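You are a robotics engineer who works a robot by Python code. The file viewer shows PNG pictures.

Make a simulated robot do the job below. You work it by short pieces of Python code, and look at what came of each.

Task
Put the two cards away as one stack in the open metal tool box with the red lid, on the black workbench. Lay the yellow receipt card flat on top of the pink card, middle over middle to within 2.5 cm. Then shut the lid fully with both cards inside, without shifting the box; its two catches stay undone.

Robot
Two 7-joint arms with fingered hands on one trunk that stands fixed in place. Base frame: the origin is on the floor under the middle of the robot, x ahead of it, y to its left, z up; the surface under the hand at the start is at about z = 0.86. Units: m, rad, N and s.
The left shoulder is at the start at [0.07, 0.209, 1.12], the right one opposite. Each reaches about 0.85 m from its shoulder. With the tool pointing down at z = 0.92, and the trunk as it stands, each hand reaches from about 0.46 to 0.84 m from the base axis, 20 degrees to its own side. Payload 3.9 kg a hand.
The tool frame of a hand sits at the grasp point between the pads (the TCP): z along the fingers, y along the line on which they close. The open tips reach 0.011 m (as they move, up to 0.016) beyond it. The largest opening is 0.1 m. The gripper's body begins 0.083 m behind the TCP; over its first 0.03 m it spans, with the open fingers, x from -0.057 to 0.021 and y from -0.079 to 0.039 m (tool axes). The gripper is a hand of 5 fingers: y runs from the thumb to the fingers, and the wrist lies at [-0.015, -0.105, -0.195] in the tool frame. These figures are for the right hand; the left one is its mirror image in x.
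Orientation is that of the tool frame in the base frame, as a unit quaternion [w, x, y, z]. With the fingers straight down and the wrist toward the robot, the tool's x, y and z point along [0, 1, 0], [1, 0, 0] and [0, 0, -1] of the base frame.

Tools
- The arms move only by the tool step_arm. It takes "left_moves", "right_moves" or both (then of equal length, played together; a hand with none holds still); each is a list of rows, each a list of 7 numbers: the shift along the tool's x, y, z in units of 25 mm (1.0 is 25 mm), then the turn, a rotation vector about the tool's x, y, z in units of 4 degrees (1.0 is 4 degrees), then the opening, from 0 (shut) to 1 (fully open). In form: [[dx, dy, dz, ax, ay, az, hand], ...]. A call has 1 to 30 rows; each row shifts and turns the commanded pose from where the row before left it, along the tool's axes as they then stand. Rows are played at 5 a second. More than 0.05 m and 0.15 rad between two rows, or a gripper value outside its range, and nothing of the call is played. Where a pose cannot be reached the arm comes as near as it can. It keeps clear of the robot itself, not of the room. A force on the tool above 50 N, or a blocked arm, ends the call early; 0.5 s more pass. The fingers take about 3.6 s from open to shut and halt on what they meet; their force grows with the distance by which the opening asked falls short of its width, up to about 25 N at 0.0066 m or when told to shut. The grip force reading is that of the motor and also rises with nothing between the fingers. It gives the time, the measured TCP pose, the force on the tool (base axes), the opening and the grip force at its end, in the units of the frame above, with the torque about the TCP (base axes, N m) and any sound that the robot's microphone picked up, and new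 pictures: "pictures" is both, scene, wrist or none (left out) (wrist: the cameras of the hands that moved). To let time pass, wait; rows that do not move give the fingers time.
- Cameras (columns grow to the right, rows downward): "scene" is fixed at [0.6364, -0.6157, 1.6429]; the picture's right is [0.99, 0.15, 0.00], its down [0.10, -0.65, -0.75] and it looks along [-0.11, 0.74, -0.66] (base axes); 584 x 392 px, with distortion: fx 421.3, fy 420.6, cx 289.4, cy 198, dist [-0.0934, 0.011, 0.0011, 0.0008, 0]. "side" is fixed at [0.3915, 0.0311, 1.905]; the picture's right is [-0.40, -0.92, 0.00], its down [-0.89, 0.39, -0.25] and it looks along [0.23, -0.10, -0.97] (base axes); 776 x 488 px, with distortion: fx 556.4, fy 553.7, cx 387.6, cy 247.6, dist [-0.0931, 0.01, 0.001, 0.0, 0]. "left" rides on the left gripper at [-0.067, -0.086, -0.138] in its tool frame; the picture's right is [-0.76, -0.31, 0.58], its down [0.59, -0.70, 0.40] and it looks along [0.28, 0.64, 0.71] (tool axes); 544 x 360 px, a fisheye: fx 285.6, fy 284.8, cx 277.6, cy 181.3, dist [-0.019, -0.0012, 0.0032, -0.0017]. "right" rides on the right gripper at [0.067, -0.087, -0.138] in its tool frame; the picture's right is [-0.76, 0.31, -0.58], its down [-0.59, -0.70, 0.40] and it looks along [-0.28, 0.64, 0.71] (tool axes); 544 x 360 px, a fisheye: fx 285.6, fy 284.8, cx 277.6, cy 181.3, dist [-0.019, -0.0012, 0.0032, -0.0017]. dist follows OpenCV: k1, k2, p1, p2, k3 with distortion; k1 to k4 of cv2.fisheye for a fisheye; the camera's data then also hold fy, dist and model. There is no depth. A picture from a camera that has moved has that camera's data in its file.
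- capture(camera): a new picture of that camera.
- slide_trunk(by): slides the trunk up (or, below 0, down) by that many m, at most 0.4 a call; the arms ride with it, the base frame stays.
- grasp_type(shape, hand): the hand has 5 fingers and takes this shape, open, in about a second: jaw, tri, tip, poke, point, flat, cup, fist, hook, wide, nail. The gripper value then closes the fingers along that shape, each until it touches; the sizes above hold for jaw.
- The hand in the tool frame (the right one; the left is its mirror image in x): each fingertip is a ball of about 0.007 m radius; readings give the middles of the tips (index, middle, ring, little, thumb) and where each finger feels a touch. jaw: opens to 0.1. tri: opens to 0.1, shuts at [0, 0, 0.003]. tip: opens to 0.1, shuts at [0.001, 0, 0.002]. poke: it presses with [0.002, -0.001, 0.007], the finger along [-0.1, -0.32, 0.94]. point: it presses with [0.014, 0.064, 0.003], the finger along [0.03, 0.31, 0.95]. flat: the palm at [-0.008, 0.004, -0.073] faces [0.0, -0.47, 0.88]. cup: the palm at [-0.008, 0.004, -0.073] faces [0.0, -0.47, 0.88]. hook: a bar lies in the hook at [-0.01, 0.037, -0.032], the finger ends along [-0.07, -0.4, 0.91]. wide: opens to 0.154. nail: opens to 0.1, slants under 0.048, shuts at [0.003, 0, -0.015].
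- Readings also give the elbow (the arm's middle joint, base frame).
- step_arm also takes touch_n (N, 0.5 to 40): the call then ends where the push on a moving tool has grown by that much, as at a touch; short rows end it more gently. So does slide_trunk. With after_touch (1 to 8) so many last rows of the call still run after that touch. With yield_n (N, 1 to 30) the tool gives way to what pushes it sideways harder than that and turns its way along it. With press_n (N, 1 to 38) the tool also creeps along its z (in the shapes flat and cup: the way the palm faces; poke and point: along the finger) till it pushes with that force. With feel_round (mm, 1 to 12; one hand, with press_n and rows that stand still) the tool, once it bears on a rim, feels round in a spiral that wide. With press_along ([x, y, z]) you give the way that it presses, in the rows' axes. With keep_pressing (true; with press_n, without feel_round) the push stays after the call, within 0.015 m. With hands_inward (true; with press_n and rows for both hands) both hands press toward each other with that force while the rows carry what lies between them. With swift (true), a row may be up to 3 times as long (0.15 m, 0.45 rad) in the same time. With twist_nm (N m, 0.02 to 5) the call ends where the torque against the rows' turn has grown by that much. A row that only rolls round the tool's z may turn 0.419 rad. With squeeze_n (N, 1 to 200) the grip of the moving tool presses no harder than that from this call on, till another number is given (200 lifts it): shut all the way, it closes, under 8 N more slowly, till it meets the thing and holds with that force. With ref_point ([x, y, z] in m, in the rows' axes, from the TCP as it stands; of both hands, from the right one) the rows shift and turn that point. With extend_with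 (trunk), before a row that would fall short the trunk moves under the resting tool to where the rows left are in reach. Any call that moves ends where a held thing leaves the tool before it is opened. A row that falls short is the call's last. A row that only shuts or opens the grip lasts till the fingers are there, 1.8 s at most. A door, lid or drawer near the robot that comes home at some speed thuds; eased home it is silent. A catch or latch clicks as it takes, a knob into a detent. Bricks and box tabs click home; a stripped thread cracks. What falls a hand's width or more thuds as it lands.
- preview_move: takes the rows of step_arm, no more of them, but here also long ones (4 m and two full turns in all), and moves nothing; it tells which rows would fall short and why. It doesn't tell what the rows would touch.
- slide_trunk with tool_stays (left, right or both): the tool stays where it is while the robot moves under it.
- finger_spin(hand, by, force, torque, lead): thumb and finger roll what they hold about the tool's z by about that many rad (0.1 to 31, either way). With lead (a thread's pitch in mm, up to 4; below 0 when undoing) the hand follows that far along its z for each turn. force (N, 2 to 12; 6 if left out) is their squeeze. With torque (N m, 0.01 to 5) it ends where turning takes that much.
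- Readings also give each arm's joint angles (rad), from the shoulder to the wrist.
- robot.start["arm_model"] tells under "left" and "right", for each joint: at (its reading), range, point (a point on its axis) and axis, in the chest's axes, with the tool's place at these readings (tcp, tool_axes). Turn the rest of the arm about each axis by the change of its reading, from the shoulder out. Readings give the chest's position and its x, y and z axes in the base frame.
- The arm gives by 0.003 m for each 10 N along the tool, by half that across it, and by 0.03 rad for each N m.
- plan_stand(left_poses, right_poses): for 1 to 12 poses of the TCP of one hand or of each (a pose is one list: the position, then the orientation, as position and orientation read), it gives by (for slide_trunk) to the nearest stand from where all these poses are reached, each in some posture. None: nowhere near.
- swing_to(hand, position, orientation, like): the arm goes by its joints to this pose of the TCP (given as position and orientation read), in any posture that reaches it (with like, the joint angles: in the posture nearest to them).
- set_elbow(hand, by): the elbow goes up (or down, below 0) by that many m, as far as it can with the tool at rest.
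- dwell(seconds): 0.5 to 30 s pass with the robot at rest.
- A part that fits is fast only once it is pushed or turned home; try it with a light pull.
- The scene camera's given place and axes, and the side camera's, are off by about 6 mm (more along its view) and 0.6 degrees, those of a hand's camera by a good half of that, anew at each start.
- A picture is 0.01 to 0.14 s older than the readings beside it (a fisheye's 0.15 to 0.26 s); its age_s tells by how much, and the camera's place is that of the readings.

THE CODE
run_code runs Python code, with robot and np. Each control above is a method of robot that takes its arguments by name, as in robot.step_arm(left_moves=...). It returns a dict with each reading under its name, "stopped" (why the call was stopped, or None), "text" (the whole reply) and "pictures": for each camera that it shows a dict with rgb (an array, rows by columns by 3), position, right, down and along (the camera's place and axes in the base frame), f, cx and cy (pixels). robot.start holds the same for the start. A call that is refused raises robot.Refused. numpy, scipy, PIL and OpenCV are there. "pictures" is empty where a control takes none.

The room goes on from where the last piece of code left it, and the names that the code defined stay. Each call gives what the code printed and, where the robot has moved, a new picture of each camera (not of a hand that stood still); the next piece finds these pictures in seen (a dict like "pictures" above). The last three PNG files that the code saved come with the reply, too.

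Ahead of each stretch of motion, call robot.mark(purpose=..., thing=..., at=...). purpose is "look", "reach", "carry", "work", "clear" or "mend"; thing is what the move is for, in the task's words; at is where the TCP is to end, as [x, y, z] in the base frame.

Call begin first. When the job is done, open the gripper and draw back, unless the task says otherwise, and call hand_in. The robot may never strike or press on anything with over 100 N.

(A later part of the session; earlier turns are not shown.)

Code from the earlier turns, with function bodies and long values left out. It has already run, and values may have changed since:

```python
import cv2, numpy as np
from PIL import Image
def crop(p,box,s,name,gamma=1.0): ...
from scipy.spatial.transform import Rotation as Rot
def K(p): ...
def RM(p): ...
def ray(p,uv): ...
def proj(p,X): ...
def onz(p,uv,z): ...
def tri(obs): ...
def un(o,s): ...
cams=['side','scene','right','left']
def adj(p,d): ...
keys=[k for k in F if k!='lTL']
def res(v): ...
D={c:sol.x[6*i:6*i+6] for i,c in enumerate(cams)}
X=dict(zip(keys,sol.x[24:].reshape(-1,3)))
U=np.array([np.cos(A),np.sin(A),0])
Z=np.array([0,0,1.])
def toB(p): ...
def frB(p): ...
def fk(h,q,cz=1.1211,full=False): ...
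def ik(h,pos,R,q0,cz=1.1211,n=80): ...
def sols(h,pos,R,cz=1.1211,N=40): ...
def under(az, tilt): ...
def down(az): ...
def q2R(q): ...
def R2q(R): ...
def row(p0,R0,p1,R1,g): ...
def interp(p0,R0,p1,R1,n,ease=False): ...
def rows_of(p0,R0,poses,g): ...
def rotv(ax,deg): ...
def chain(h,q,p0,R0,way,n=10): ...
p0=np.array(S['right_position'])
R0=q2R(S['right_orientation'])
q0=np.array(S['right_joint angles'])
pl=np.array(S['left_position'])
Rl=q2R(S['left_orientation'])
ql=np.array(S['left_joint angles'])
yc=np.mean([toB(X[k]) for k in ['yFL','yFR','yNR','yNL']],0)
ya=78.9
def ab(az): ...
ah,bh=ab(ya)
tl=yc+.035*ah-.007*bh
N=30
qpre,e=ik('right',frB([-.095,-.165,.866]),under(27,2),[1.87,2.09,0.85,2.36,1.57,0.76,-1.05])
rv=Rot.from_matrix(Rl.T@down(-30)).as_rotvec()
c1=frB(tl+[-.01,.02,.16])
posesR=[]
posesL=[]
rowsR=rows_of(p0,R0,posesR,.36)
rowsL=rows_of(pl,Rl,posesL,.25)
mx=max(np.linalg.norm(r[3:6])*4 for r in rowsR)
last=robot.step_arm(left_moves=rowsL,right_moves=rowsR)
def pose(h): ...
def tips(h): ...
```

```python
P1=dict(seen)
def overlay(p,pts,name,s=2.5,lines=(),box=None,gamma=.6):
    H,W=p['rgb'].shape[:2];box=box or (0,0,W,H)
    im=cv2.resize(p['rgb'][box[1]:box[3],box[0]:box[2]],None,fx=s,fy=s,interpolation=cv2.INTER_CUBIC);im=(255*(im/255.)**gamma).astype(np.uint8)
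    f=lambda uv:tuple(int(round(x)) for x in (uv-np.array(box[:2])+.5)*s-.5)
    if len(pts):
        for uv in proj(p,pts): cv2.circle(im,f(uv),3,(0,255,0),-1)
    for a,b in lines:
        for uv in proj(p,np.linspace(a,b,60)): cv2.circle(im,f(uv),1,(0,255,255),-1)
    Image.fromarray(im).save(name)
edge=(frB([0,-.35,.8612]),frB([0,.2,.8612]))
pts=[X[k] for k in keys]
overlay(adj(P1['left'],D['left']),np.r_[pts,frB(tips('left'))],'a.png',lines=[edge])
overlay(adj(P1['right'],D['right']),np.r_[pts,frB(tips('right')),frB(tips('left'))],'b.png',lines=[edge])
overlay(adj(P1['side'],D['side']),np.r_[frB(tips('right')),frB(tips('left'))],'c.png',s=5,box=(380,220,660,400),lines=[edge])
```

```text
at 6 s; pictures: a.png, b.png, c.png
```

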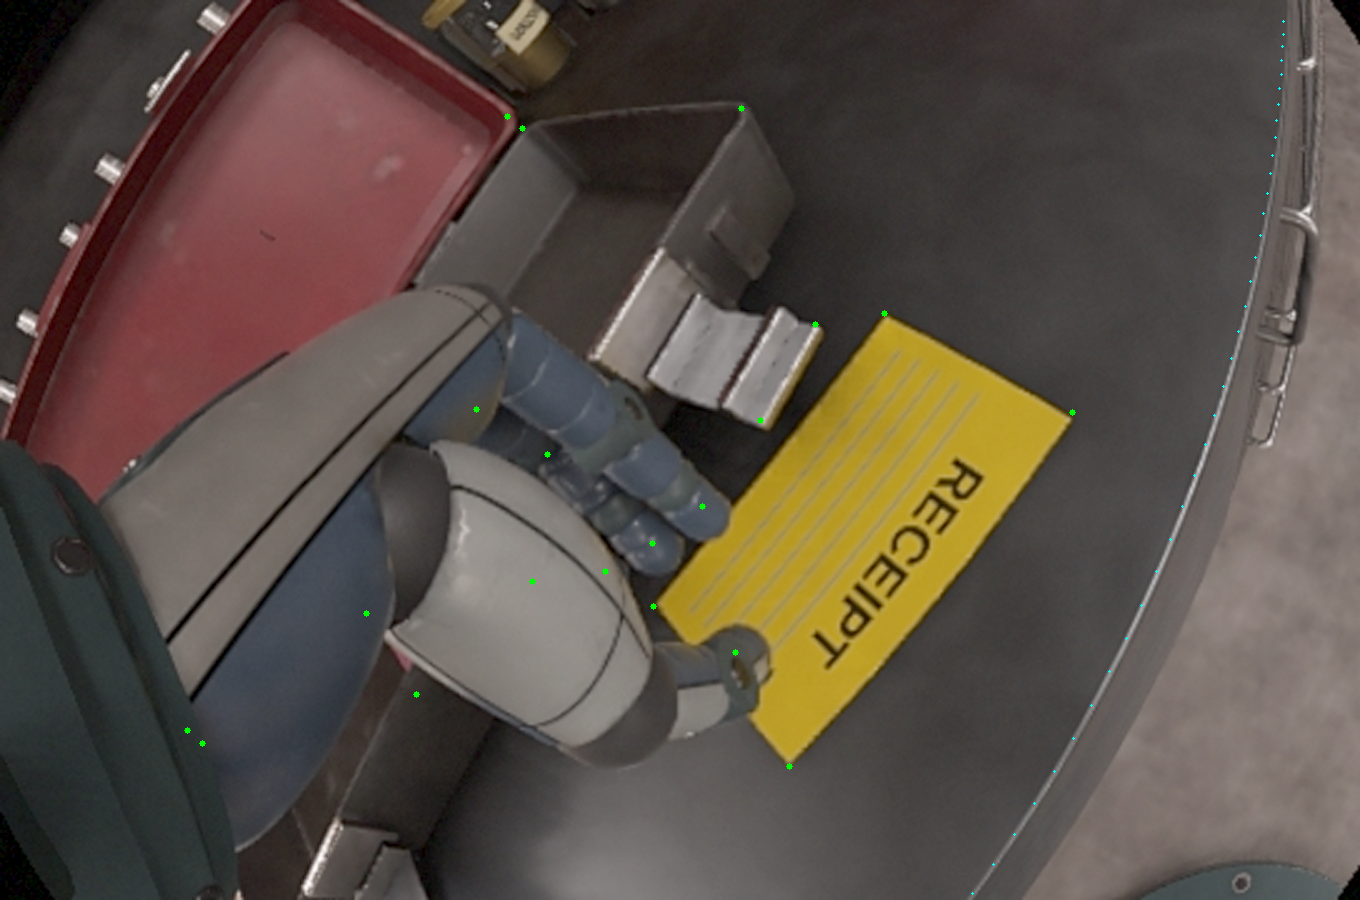

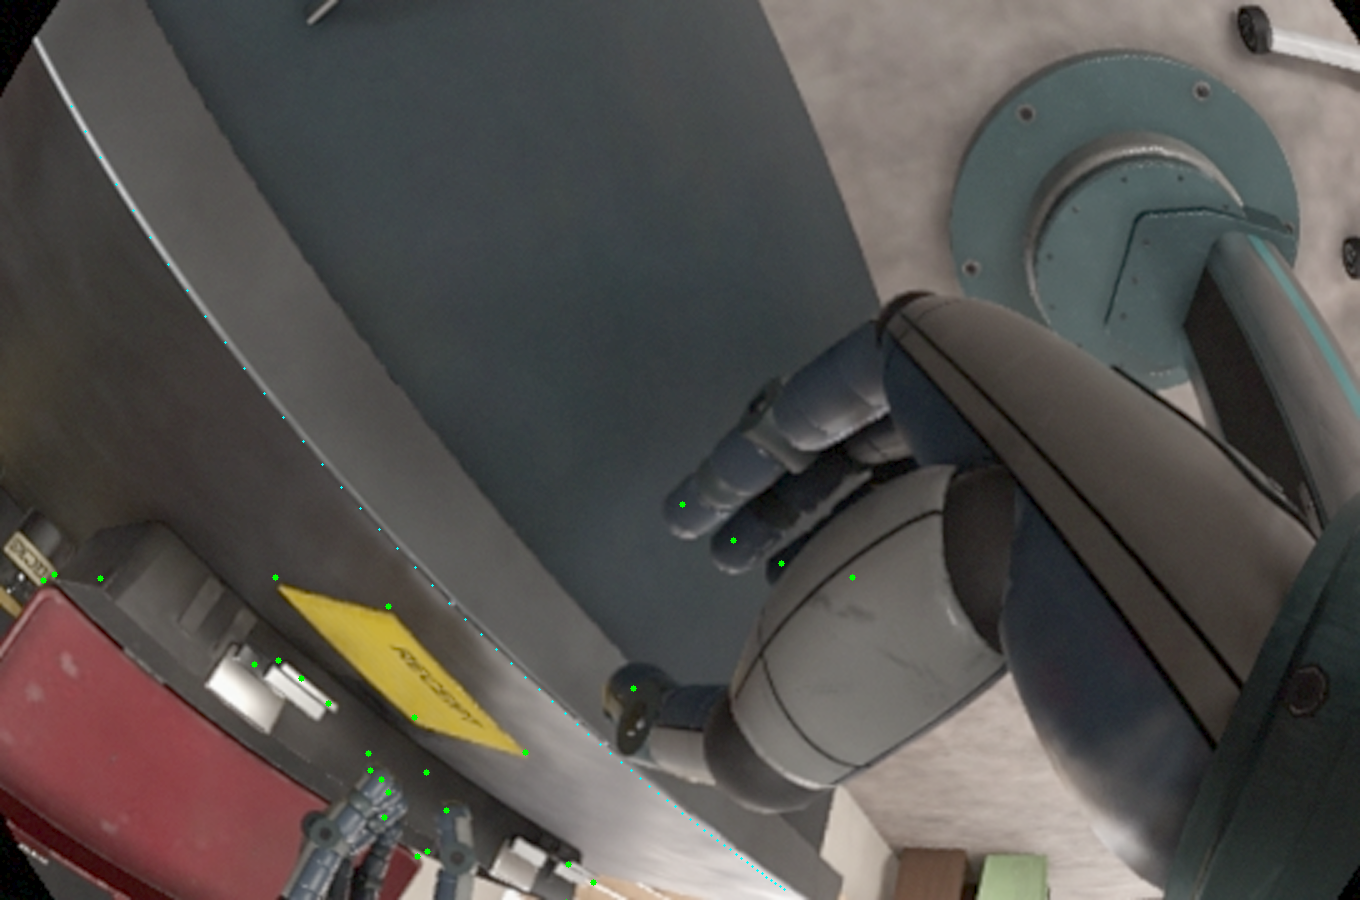

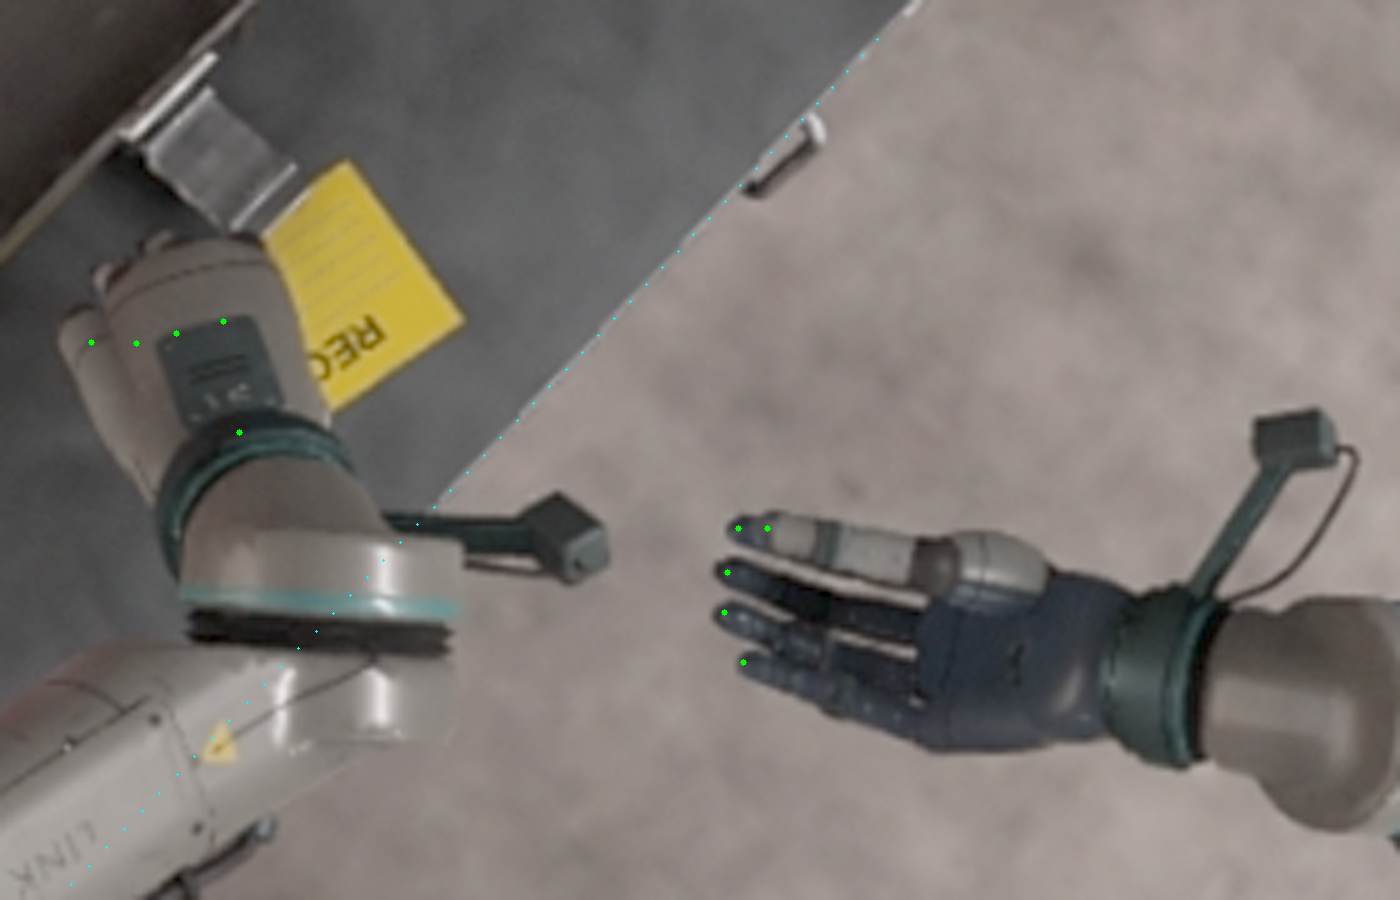

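```python
def brief(h):
    p,R=pose(h)
    print(h,'B',toB(p),'F',last.get(h+'_force'),'M',last.get(h+'_moment'),'w',last[h+'_gripper_width'],'ff',last[h+'_finger_force'],'q',last[h+'_joint angles'],'stopped',last['stopped'])
p,R=pose('left')
Rd=down(-30)@rotv([1,0,0],-1.8)
t1=tl.copy();t1[2]=.880;t2=tl.copy();t2[2]=.866
ps=interp(p,R,frB(t1),Rd,6)+interp(frB(t1),Rd,frB(t2),Rd,10)
last=robot.step_arm(left_moves=rows_of(p,R,ps,.25),touch_n=2)
print(last['text']);print(tips('left'))
```

```text
time_s: 9.4
left_position: [0.5094, -0.0949, 0.8749]
left_orientation: [0.012, 0.755, 0.656, 0.012]
left_force: [0.1, 0.7, 0.9]
left_moment: [0.0, -0.01, 0.04]
left_gripper_width: 0.0237
left_finger_force: 0.0
left_shape: jaw
left_fingertips: [[-0.0062, 0.0191, 0.0038], [0.0115, 0.0194, 0.0042], [0.0269, 0.0191, 0.0016], [0.0434, 0.0218, -0.0106], [-0.0001, -0.0199, 0.0031]]
left_joint angles: [2.023, 0.138, 1.012, 1.817, -1.681, -1.169, 2.068]
left_elbow: [0.3358, 0.2241, 1.2296]
right_position: [0.3773, -0.2649, 0.8644]
right_orientation: [-0.651, 0.674, -0.252, 0.243]
right_force: [-0.5, -0.5, 0.2]
right_moment: [0.01, 0.0, 0.01]
right_gripper_width: 0.0354
right_finger_force: 0.0
right_shape: jaw
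right_fingertips: [[0.0062, 0.0252, 0.004], [-0.0117, 0.0257, 0.0039], [-0.0267, 0.027, 0.001], [-0.0429, 0.0281, -0.0112], [0.0, -0.0266, 0.0029]]
right_joint angles: [1.738, 2.208, 0.934, 2.372, 1.712, 0.778, -1.274]
right_elbow: [-0.075, -0.4532, 1.0792]
left joints allow a turn about the tool's z of: [0.873, -1.222]
trunk travel left (down, up): [-0.762, 0.078]
chest position: [-0.0003, 0.0001, 1.1212]
chest axes: [[1.0, 0.0, 0.0001], [0.0, 1.0, 0.0], [-0.0001, 0.0, 1.0]]
stopped in row 11 (left hand): the force on the tool changed by as much as was asked; the commanded pose now lies on the row's line, as far along as the tool got
[[ 0.1028 -0.0725  0.8717]
 [ 0.1119 -0.0573  0.8714]
 [ 0.1193 -0.0438  0.874 ]
 [ 0.1295 -0.0307  0.8863]
 [ 0.0721 -0.0478  0.8711]]
at 9 s; pictures: scene, right, left, side
```

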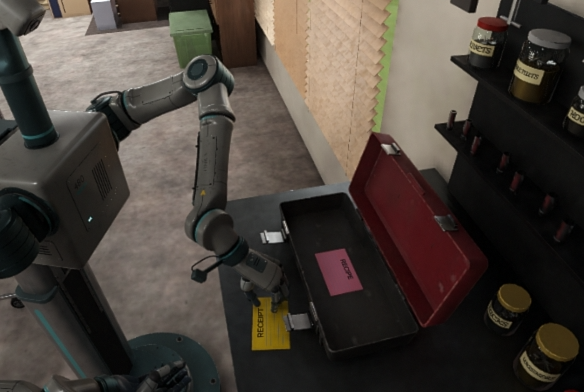

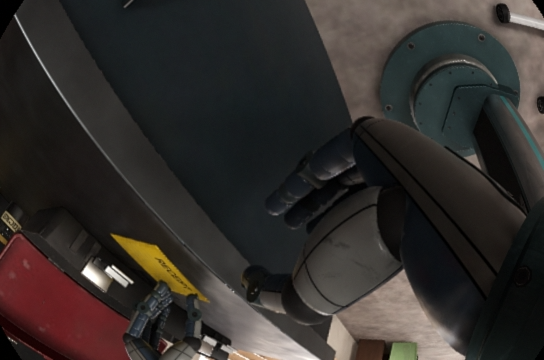

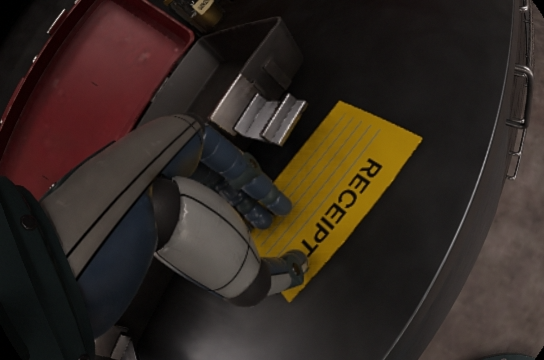

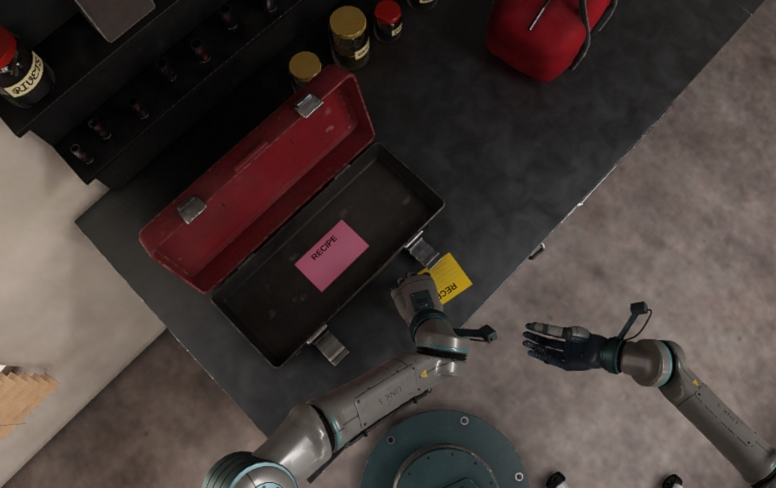

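```python
p,R=pose('left')
c0=frB(yc);c1=frB([.014,-.10,yc[2]]);ps=[(p,R)]*2
for i in range(1,17):
    s=i/16;s=.5*s+.5*(3*s*s-2*s**3)
    Rz=rotv(Z,-24*s);ps.append((c0+(c1-c0)*s+Rz@(p-c0),Rz@R))
print(toB(ps[-1][0]+np.array(last['left_fingertips'])@ps[-1][1].T))
robot.mark(purpose='work',thing='yellow receipt card',at=ps[-1][0].tolist())
last=robot.step_arm(left_moves=rows_of(p,R,ps,.25),press_n=4,press_along=(R.T@-Z).tolist())
print(last['text']);print(tips('left'))
```

```text
[[ 0.034  -0.0849  0.8717]
 [ 0.0484 -0.0748  0.8714]
 [ 0.0607 -0.0654  0.874 ]
 [ 0.0753 -0.0575  0.8863]
 [ 0.0159 -0.0498  0.8711]]
time_s: 13.5
left_position: [0.4576, -0.1249, 0.873]
left_orientation: [0.017, 0.873, 0.487, 0.007]
left_force: [0.8, 0.9, 3.9]
left_moment: [0.03, -0.06, 0.0]
left_gripper_width: 0.0249
left_finger_force: 0.1
left_shape: jaw
left_fingertips: [[-0.0062, 0.0191, 0.0038], [0.0109, 0.0184, 0.003], [0.0269, 0.0191, 0.0016], [0.0434, 0.0218, -0.0106], [-0.0001, -0.0199, 0.0031]]
left_touch: [-, [0.0085, 0.02, 0.0111], -, -, [-0.0038, -0.0217, 0.0122]]
left_joint angles: [2.012, 0.197, 1.038, 1.95, -1.854, -0.937, 1.768]
left_elbow: [0.3359, 0.2402, 1.2303]
right_position: [0.3772, -0.2648, 0.8645]
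right_orientation: [-0.65, 0.674, -0.252, 0.243]
right_force: [-0.8, 0.1, -0.5]
right_moment: [-0.03, 0.01, -0.01]
right_gripper_width: 0.0354
right_finger_force: 0.1
right_shape: jaw
right_fingertips: [[0.0062, 0.0252, 0.004], [-0.0117, 0.0257, 0.0039], [-0.0267, 0.027, 0.001], [-0.0429, 0.0281, -0.0112], [0.0, -0.0266, 0.0029]]
right_joint angles: [1.738, 2.208, 0.934, 2.372, 1.712, 0.778, -1.274]
right_elbow: [-0.075, -0.4532, 1.0792]
left joints allow a turn about the tool's z of: [0.524, -1.396]
trunk travel left (down, up): [-0.762, 0.078]
chest position: [-0.0005, 0.0003, 1.1213]
chest axes: [[1.0, 0.0, 0.0003], [0.0, 1.0, -0.0002], [-0.0003, 0.0002, 1.0]]
[[ 0.0364 -0.0852  0.8699]
 [ 0.0497 -0.0745  0.8706]
 [ 0.063  -0.0655  0.872 ]
 [ 0.0777 -0.0575  0.8842]
 [ 0.0182 -0.0502  0.8692]]
at 13 s; pictures: scene, left, side
```

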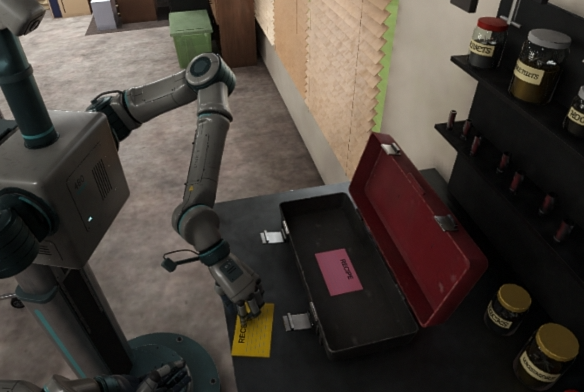

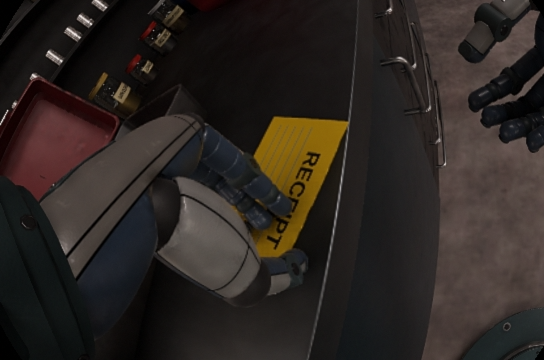

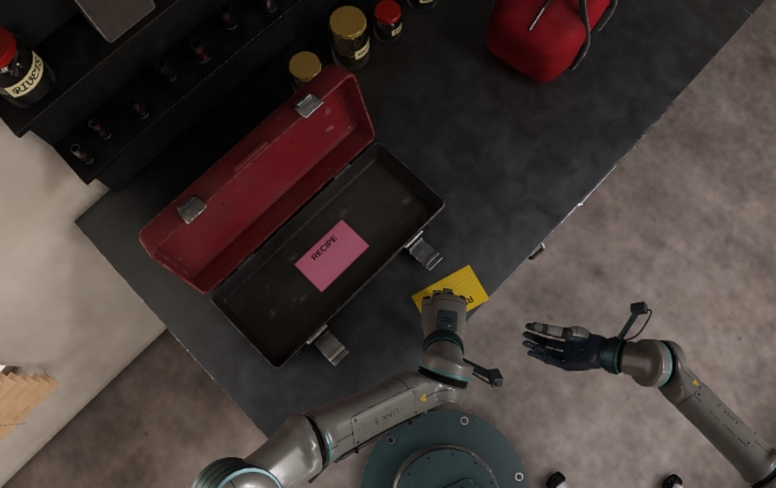

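```python
def cam(c):
    r=robot.capture(camera=c);return adj(r['pictures'][c],D[c])
def ymask(p):
    h=cv2.cvtColor(p['rgb'],cv2.COLOR_RGB2HSV)
    return ((h[...,0]>17)&(h[...,0]<33)&(h[...,1]>150)&(h[...,2]>70)).astype(np.uint8)
def topview(p,z,u0,u1,v0,v1,res=.0002,gamma=.6,name=None):
    us=np.arange(u1,u0,-res);vs=np.arange(v1,v0,-res);vv,uu=np.meshgrid(vs,us)
    uv=proj(p,frB(np.stack([uu.ravel(),vv.ravel(),np.full(uu.size,z)],1))).astype(np.float32).reshape(len(us),len(vs),2)
    im=cv2.remap(p['rgb'],uv[...,0],uv[...,1],cv2.INTER_CUBIC);im=(255*(im/255.)**gamma).astype(np.uint8)
    for u in np.arange(np.ceil(u0/.02)*.02,u1,.02):
        y=int(round((u1-u)/res));im[min(y,len(us)-1),::4]=(0,255,255);cv2.putText(im,'%.2f'%u,(2,y-2),0,.4,(0,255,0))
    for v in np.arange(np.ceil(v0/.02)*.02,v1,.02):
        x=int(round((v1-v)/res));im[::4,min(x,len(vs)-1)]=(0,255,255);cv2.putText(im,'%.2f'%v,(x+2,12),0,.4,(0,255,0))
    if name: Image.fromarray(im).save(name)
    return im
C={c:cam(c) for c in cams}
ims=[topview(C[c],.8612,-.04,.12,-.2,-.01,res=.0003) for c in cams]
Image.fromarray(np.vstack([np.hstack(ims[:2]),np.hstack(ims[2:])])).save('a.png')
overlay(C['right'],frB(tips('left')),'b.png',s=6,box=(90,190,290,360))
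overlay(C['left'],frB(tips('left')),'c.png',s=5,box=(180,90,400,320))
```

```text
at 13 s; pictures: a.png, b.png, c.png
```

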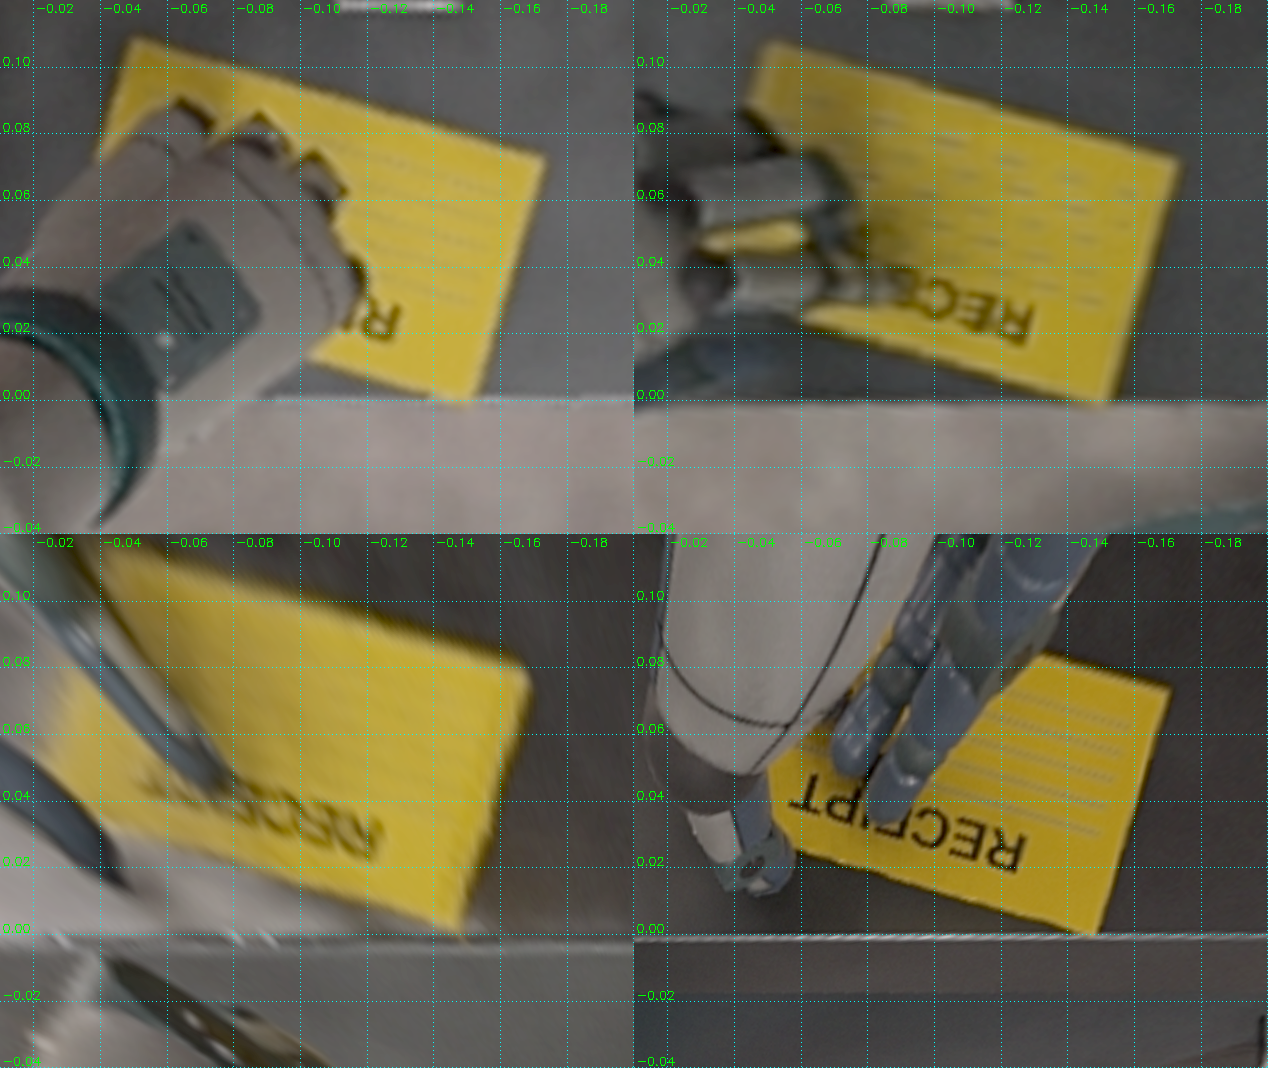

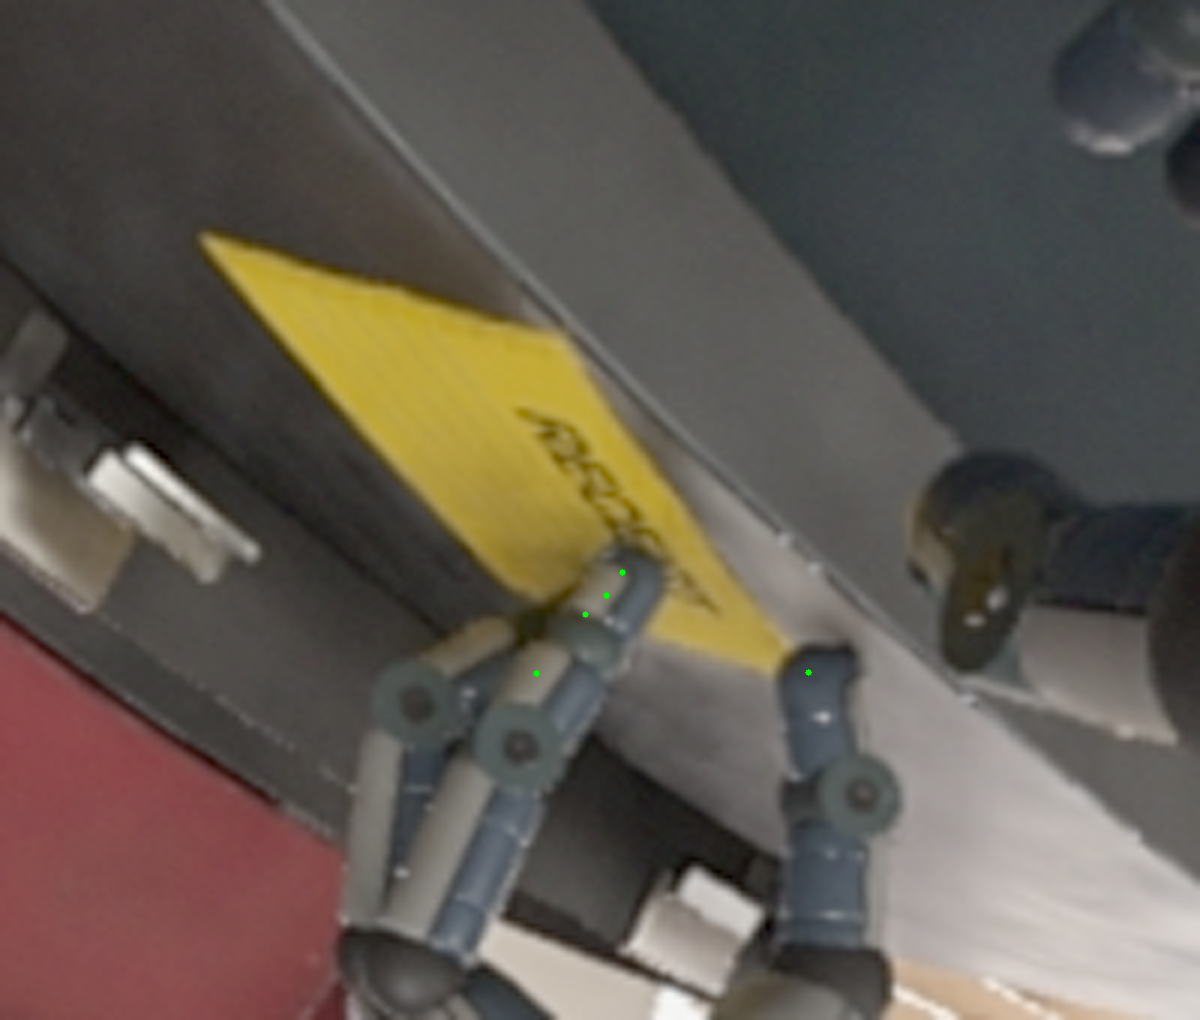

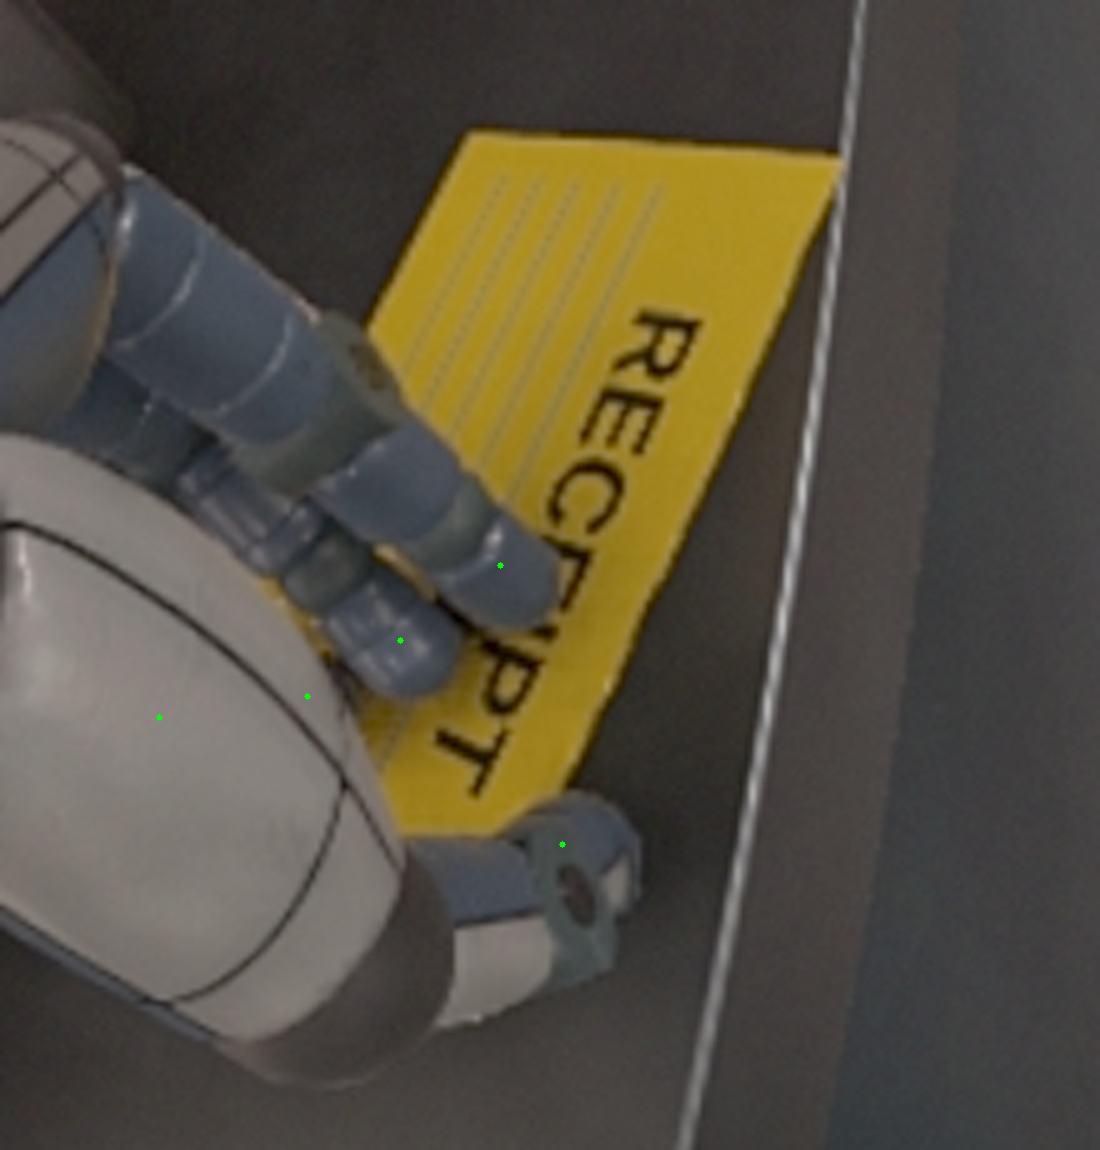

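```python
p,R=pose('left')
Rn=down(-52)@rotv([1,0,0],4)
mid=np.array([0.0115,0.0194,0.0042])
pt=frB([.091,-.062,.8725])-Rn@mid
ps=[]
base=interp(p,R,pt,Rn,7,ease=True)
for i,(pp,RR) in enumerate(base): ps.append((pp+Z*[.010,.013,.014,.013,.010,.005,0][i],RR))
ps=[(p+Z*.006,R)]+ps
robot.mark(purpose='mend',thing='yellow receipt card',at=pt.tolist())
last=robot.step_arm(left_moves=rows_of(p,R,ps,.25));brief('left');print(tips('left'))
p,R=pose('left')
ps=[(p,R)]*4+interp(p,R,p-U*.036,R,9,ease=True)
robot.mark(purpose='work',thing='yellow receipt card',at=ps[-1][0].tolist())
last=robot.step_arm(left_moves=rows_of(p,R,ps,.25),press_n=3,press_along=(R.T@-Z).tolist())
brief('left');print(tips('left'),last.get('left_touch'))
C={c:cam(c) for c in cams}
ims=[topview(C[c],.8612,-.05,.11,-.2,-.01,res=.0003) for c in cams]
Image.fromarray(np.vstack([np.hstack(ims[:2]),np.hstack(ims[2:])])).save('a.png')
```

```text
left B [ 0.0677 -0.0537  0.8773] F [-0.7, 0.3, 0.2] M [0.0, 0.03, 0.0] w 0.0249 ff 0.2 q [2.026, 0.225, 1.019, 1.826, -1.588, -0.897, 1.471] stopped None
[[ 0.0743 -0.0723  0.8721]
 [ 0.0883 -0.0627  0.8731]
 [ 0.1006 -0.0523  0.8744]
 [ 0.1159 -0.0451  0.8864]
 [ 0.0549 -0.0373  0.8753]]
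left B [ 0.034  -0.0548  0.8745] F [1.0, 0.0, 3.7] M [0.05, -0.12, 0.02] w 0.0247 ff 0.2 q [2.063, 0.178, 1.021, 1.902, -1.628, -0.92, 1.62] stopped None
[[ 0.041  -0.0738  0.8691]
 [ 0.0538 -0.063   0.8685]
 [ 0.0668 -0.0534  0.8717]
 [ 0.0821 -0.0462  0.8837]
 [ 0.0211 -0.0385  0.8724]] [None, [0.0071, 0.0214, 0.0114], None, None, None]
at 19 s; pictures: scene, left, side, a.png
```

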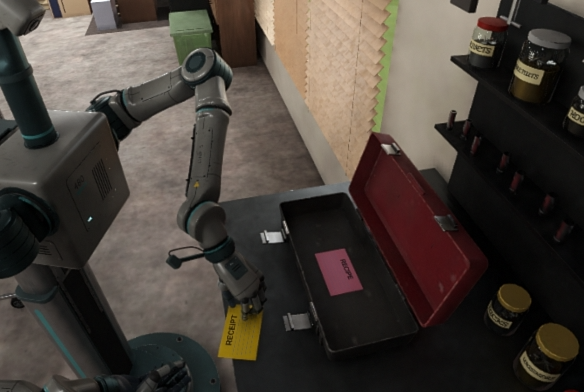

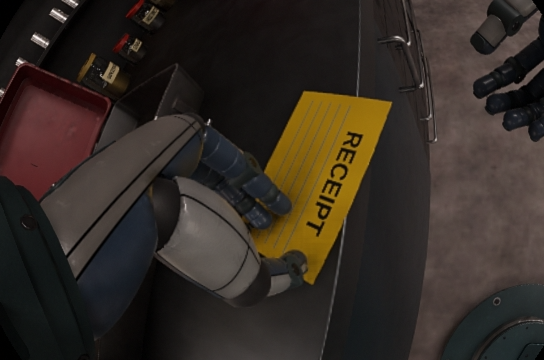

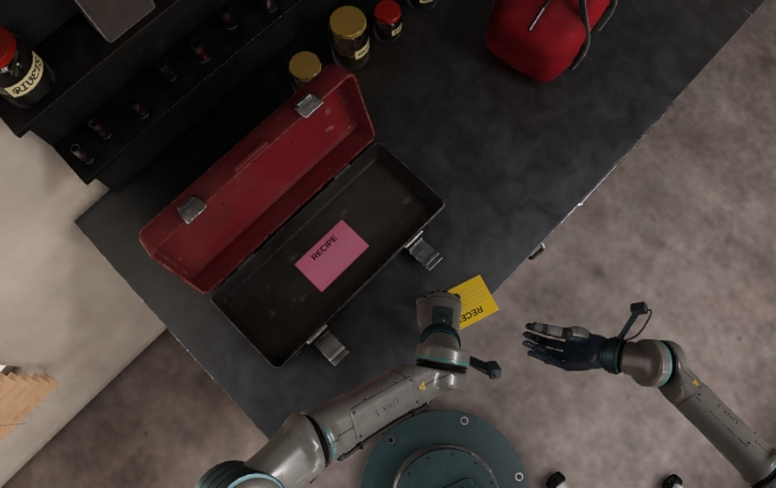

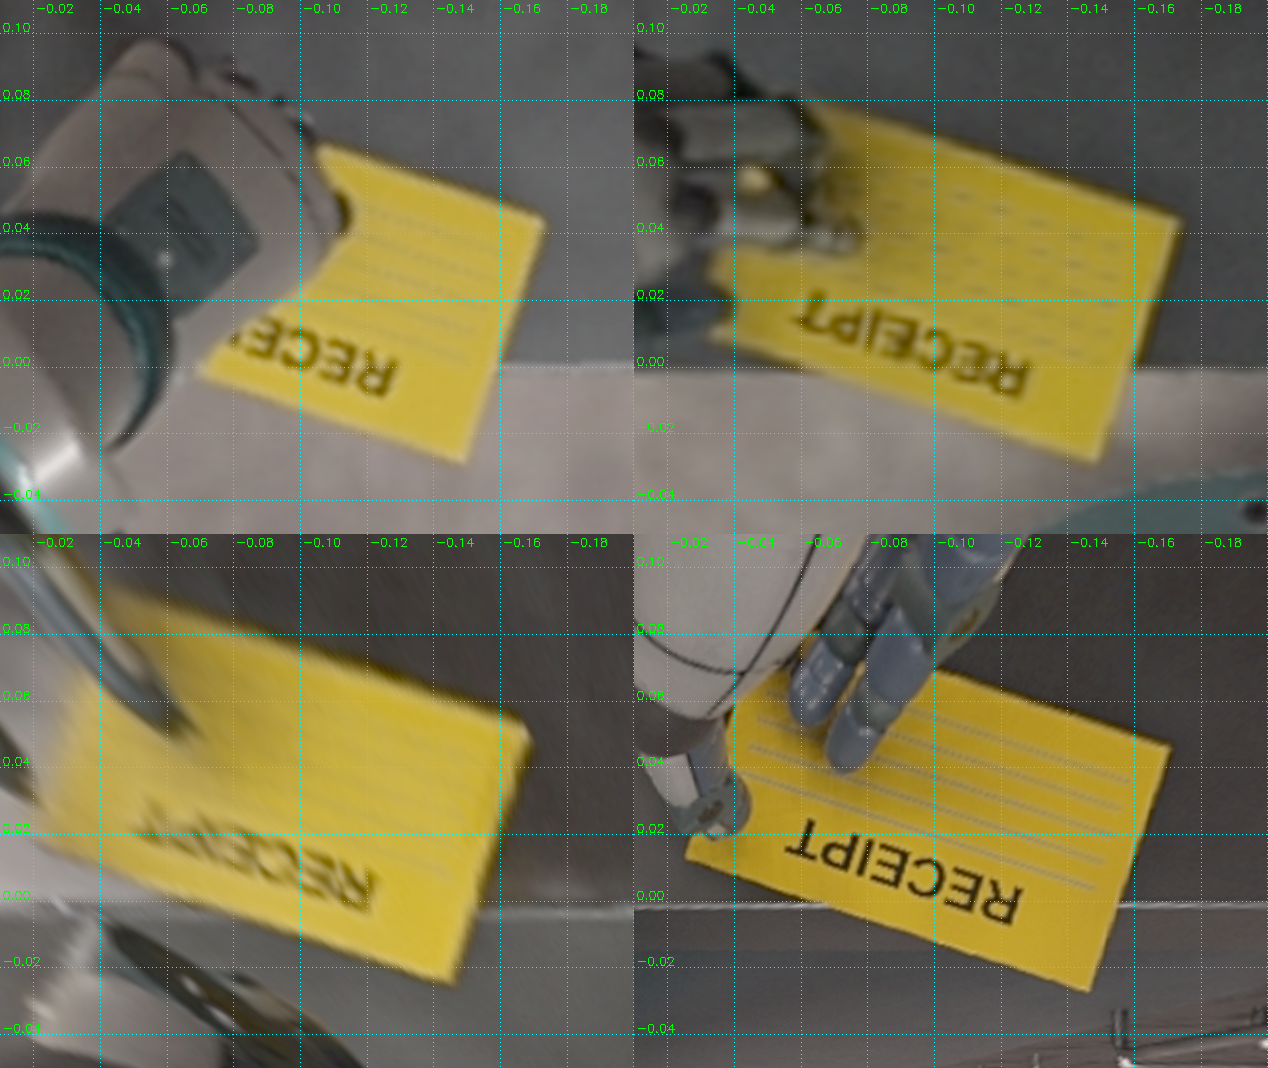

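```python
p,R=pose('left')
ps=interp(p,R,p-U*.019,R,6,ease=True)
robot.mark(purpose='work',thing='yellow receipt card',at=ps[-1][0].tolist())
last=robot.step_arm(left_moves=rows_of(p,R,ps,.25),press_n=3,press_along=(R.T@-Z).tolist())
brief('left');print(tips('left'),last.get('left_touch'))
p,R=pose('left');print([toB(p+R@np.array(t)) for t in last['left_touch'] if t is not None])
C={c:cam(c) for c in cams}
ims=[topview(C[c],.8612,-.06,.10,-.2,-.01,res=.0003) for c in cams]
Image.fromarray(np.vstack([np.hstack(ims[:2]),np.hstack(ims[2:])])).save('a.png')
```

```text
left B [ 0.015  -0.0554  0.8761] F [0.1, -0.3, 4.3] M [-0.05, -0.09, 0.04] w 0.024 ff 0.1 q [2.084, 0.152, 1.026, 1.939, -1.639, -0.935, 1.689] stopped None
[[ 0.0221 -0.0744  0.8707]
 [ 0.0348 -0.0635  0.8701]
 [ 0.0479 -0.054   0.8733]
 [ 0.0631 -0.0468  0.8853]
 [ 0.0021 -0.0391  0.874 ]] [None, [0.0074, 0.0203, 0.0115], None, None, None]
[array([ 0.0327, -0.0663,  0.8632])]
at 20 s; pictures: scene, left, side, a.png
```

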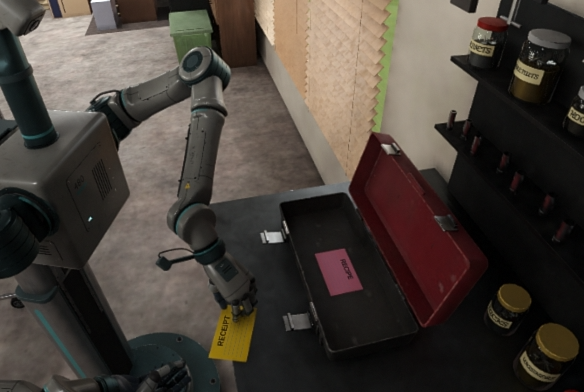

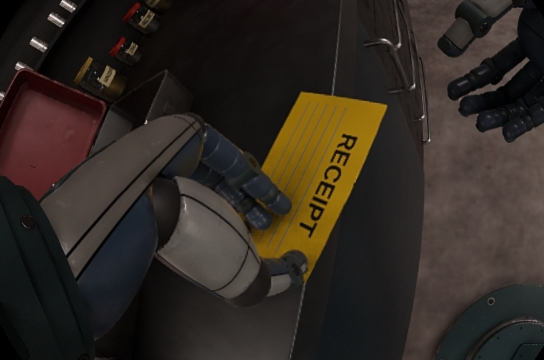

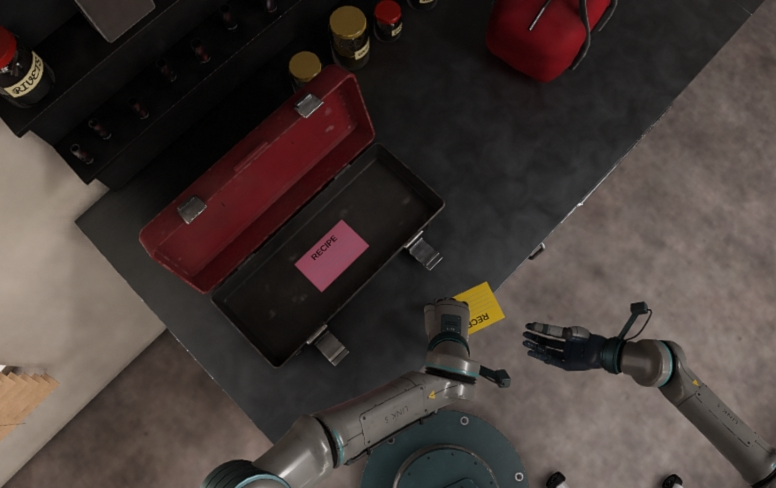

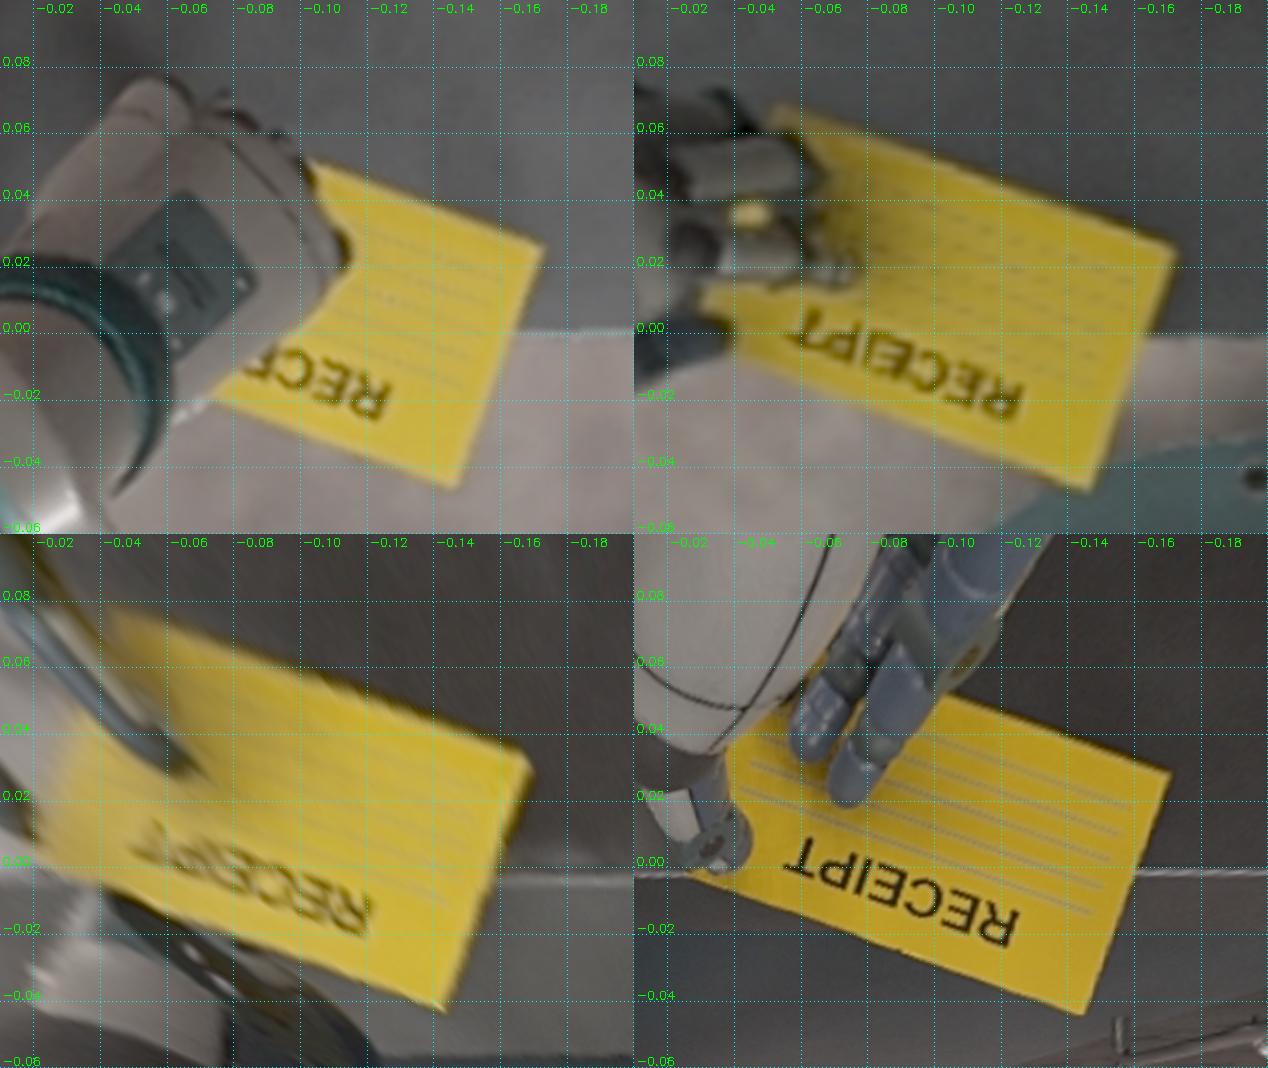

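```python
yc=np.array([.012,-.0985,.8616]);ya=70.;ah,bh=ab(ya)
tp=yc-.048*ah-.020*bh;tp[2]=.8618
Rp=under(43,0)
p,R=pose('right');ps=interp(p,R,frB(tp),Rp,10,ease=True)
rows=rows_of(p,R,ps,[.36]*3+[.26]*7)
t=robot.preview_move(right_moves=rows)['text'];print(t[:200])
assert t.startswith('every row')
robot.mark(purpose='reach',thing='yellow receipt card',at=frB(tp).tolist())
last=robot.step_arm(right_moves=rows);brief('right');brief('left');print(tips('right'))
C={c:cam(c) for c in cams}
cor=[frB(yc+sa*.0637*ah+sb*.0382*bh) for sa,sb in [(1,1),(-1,1),(-1,-1),(1,-1)]]
overlay(C['right'],np.r_[cor,frB(tips('right')),frB(tips('left'))],'a.png',s=4,box=(80,90,400,360),lines=[edge])
overlay(C['left'],np.r_[cor,frB(tips('right')),frB(tips('left'))],'b.png',s=4,box=(220,0,544,300),lines=[edge])
```

```text
every row is in reach
right fingertips at the last pose, as now bent (base frame): [[0.442, -0.209, 0.837], [0.427, -0.202, 0.837], [0.411, -0.199, 0.836], [0.392, -0.202, 0.835], [0.436, -0.208, 0.88
right B [-0.0229 -0.1366  0.8641] F [-0.6, -1.0, -0.9] M [-0.02, -0.03, 0.0] w 0.0229 ff 0.0 q [1.972, 1.777, 0.728, 2.147, 1.972, 0.777, -1.459] stopped None
left B [ 0.0144 -0.0554  0.8764] F [-0.1, 0.6, 3.4] M [0.02, -0.07, -0.02] w 0.0242 ff 0.1 q [2.084, 0.15, 1.028, 1.939, -1.635, -0.935, 1.689] stopped None
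[[-0.016  -0.1385  0.8435]
 [-0.0272 -0.1264  0.8446]
 [-0.0419 -0.1161  0.8431]
 [-0.0602 -0.1127  0.8417]
 [-0.021  -0.134   0.8849]]
at 23 s; pictures: scene, right, side, a.png, b.png
```

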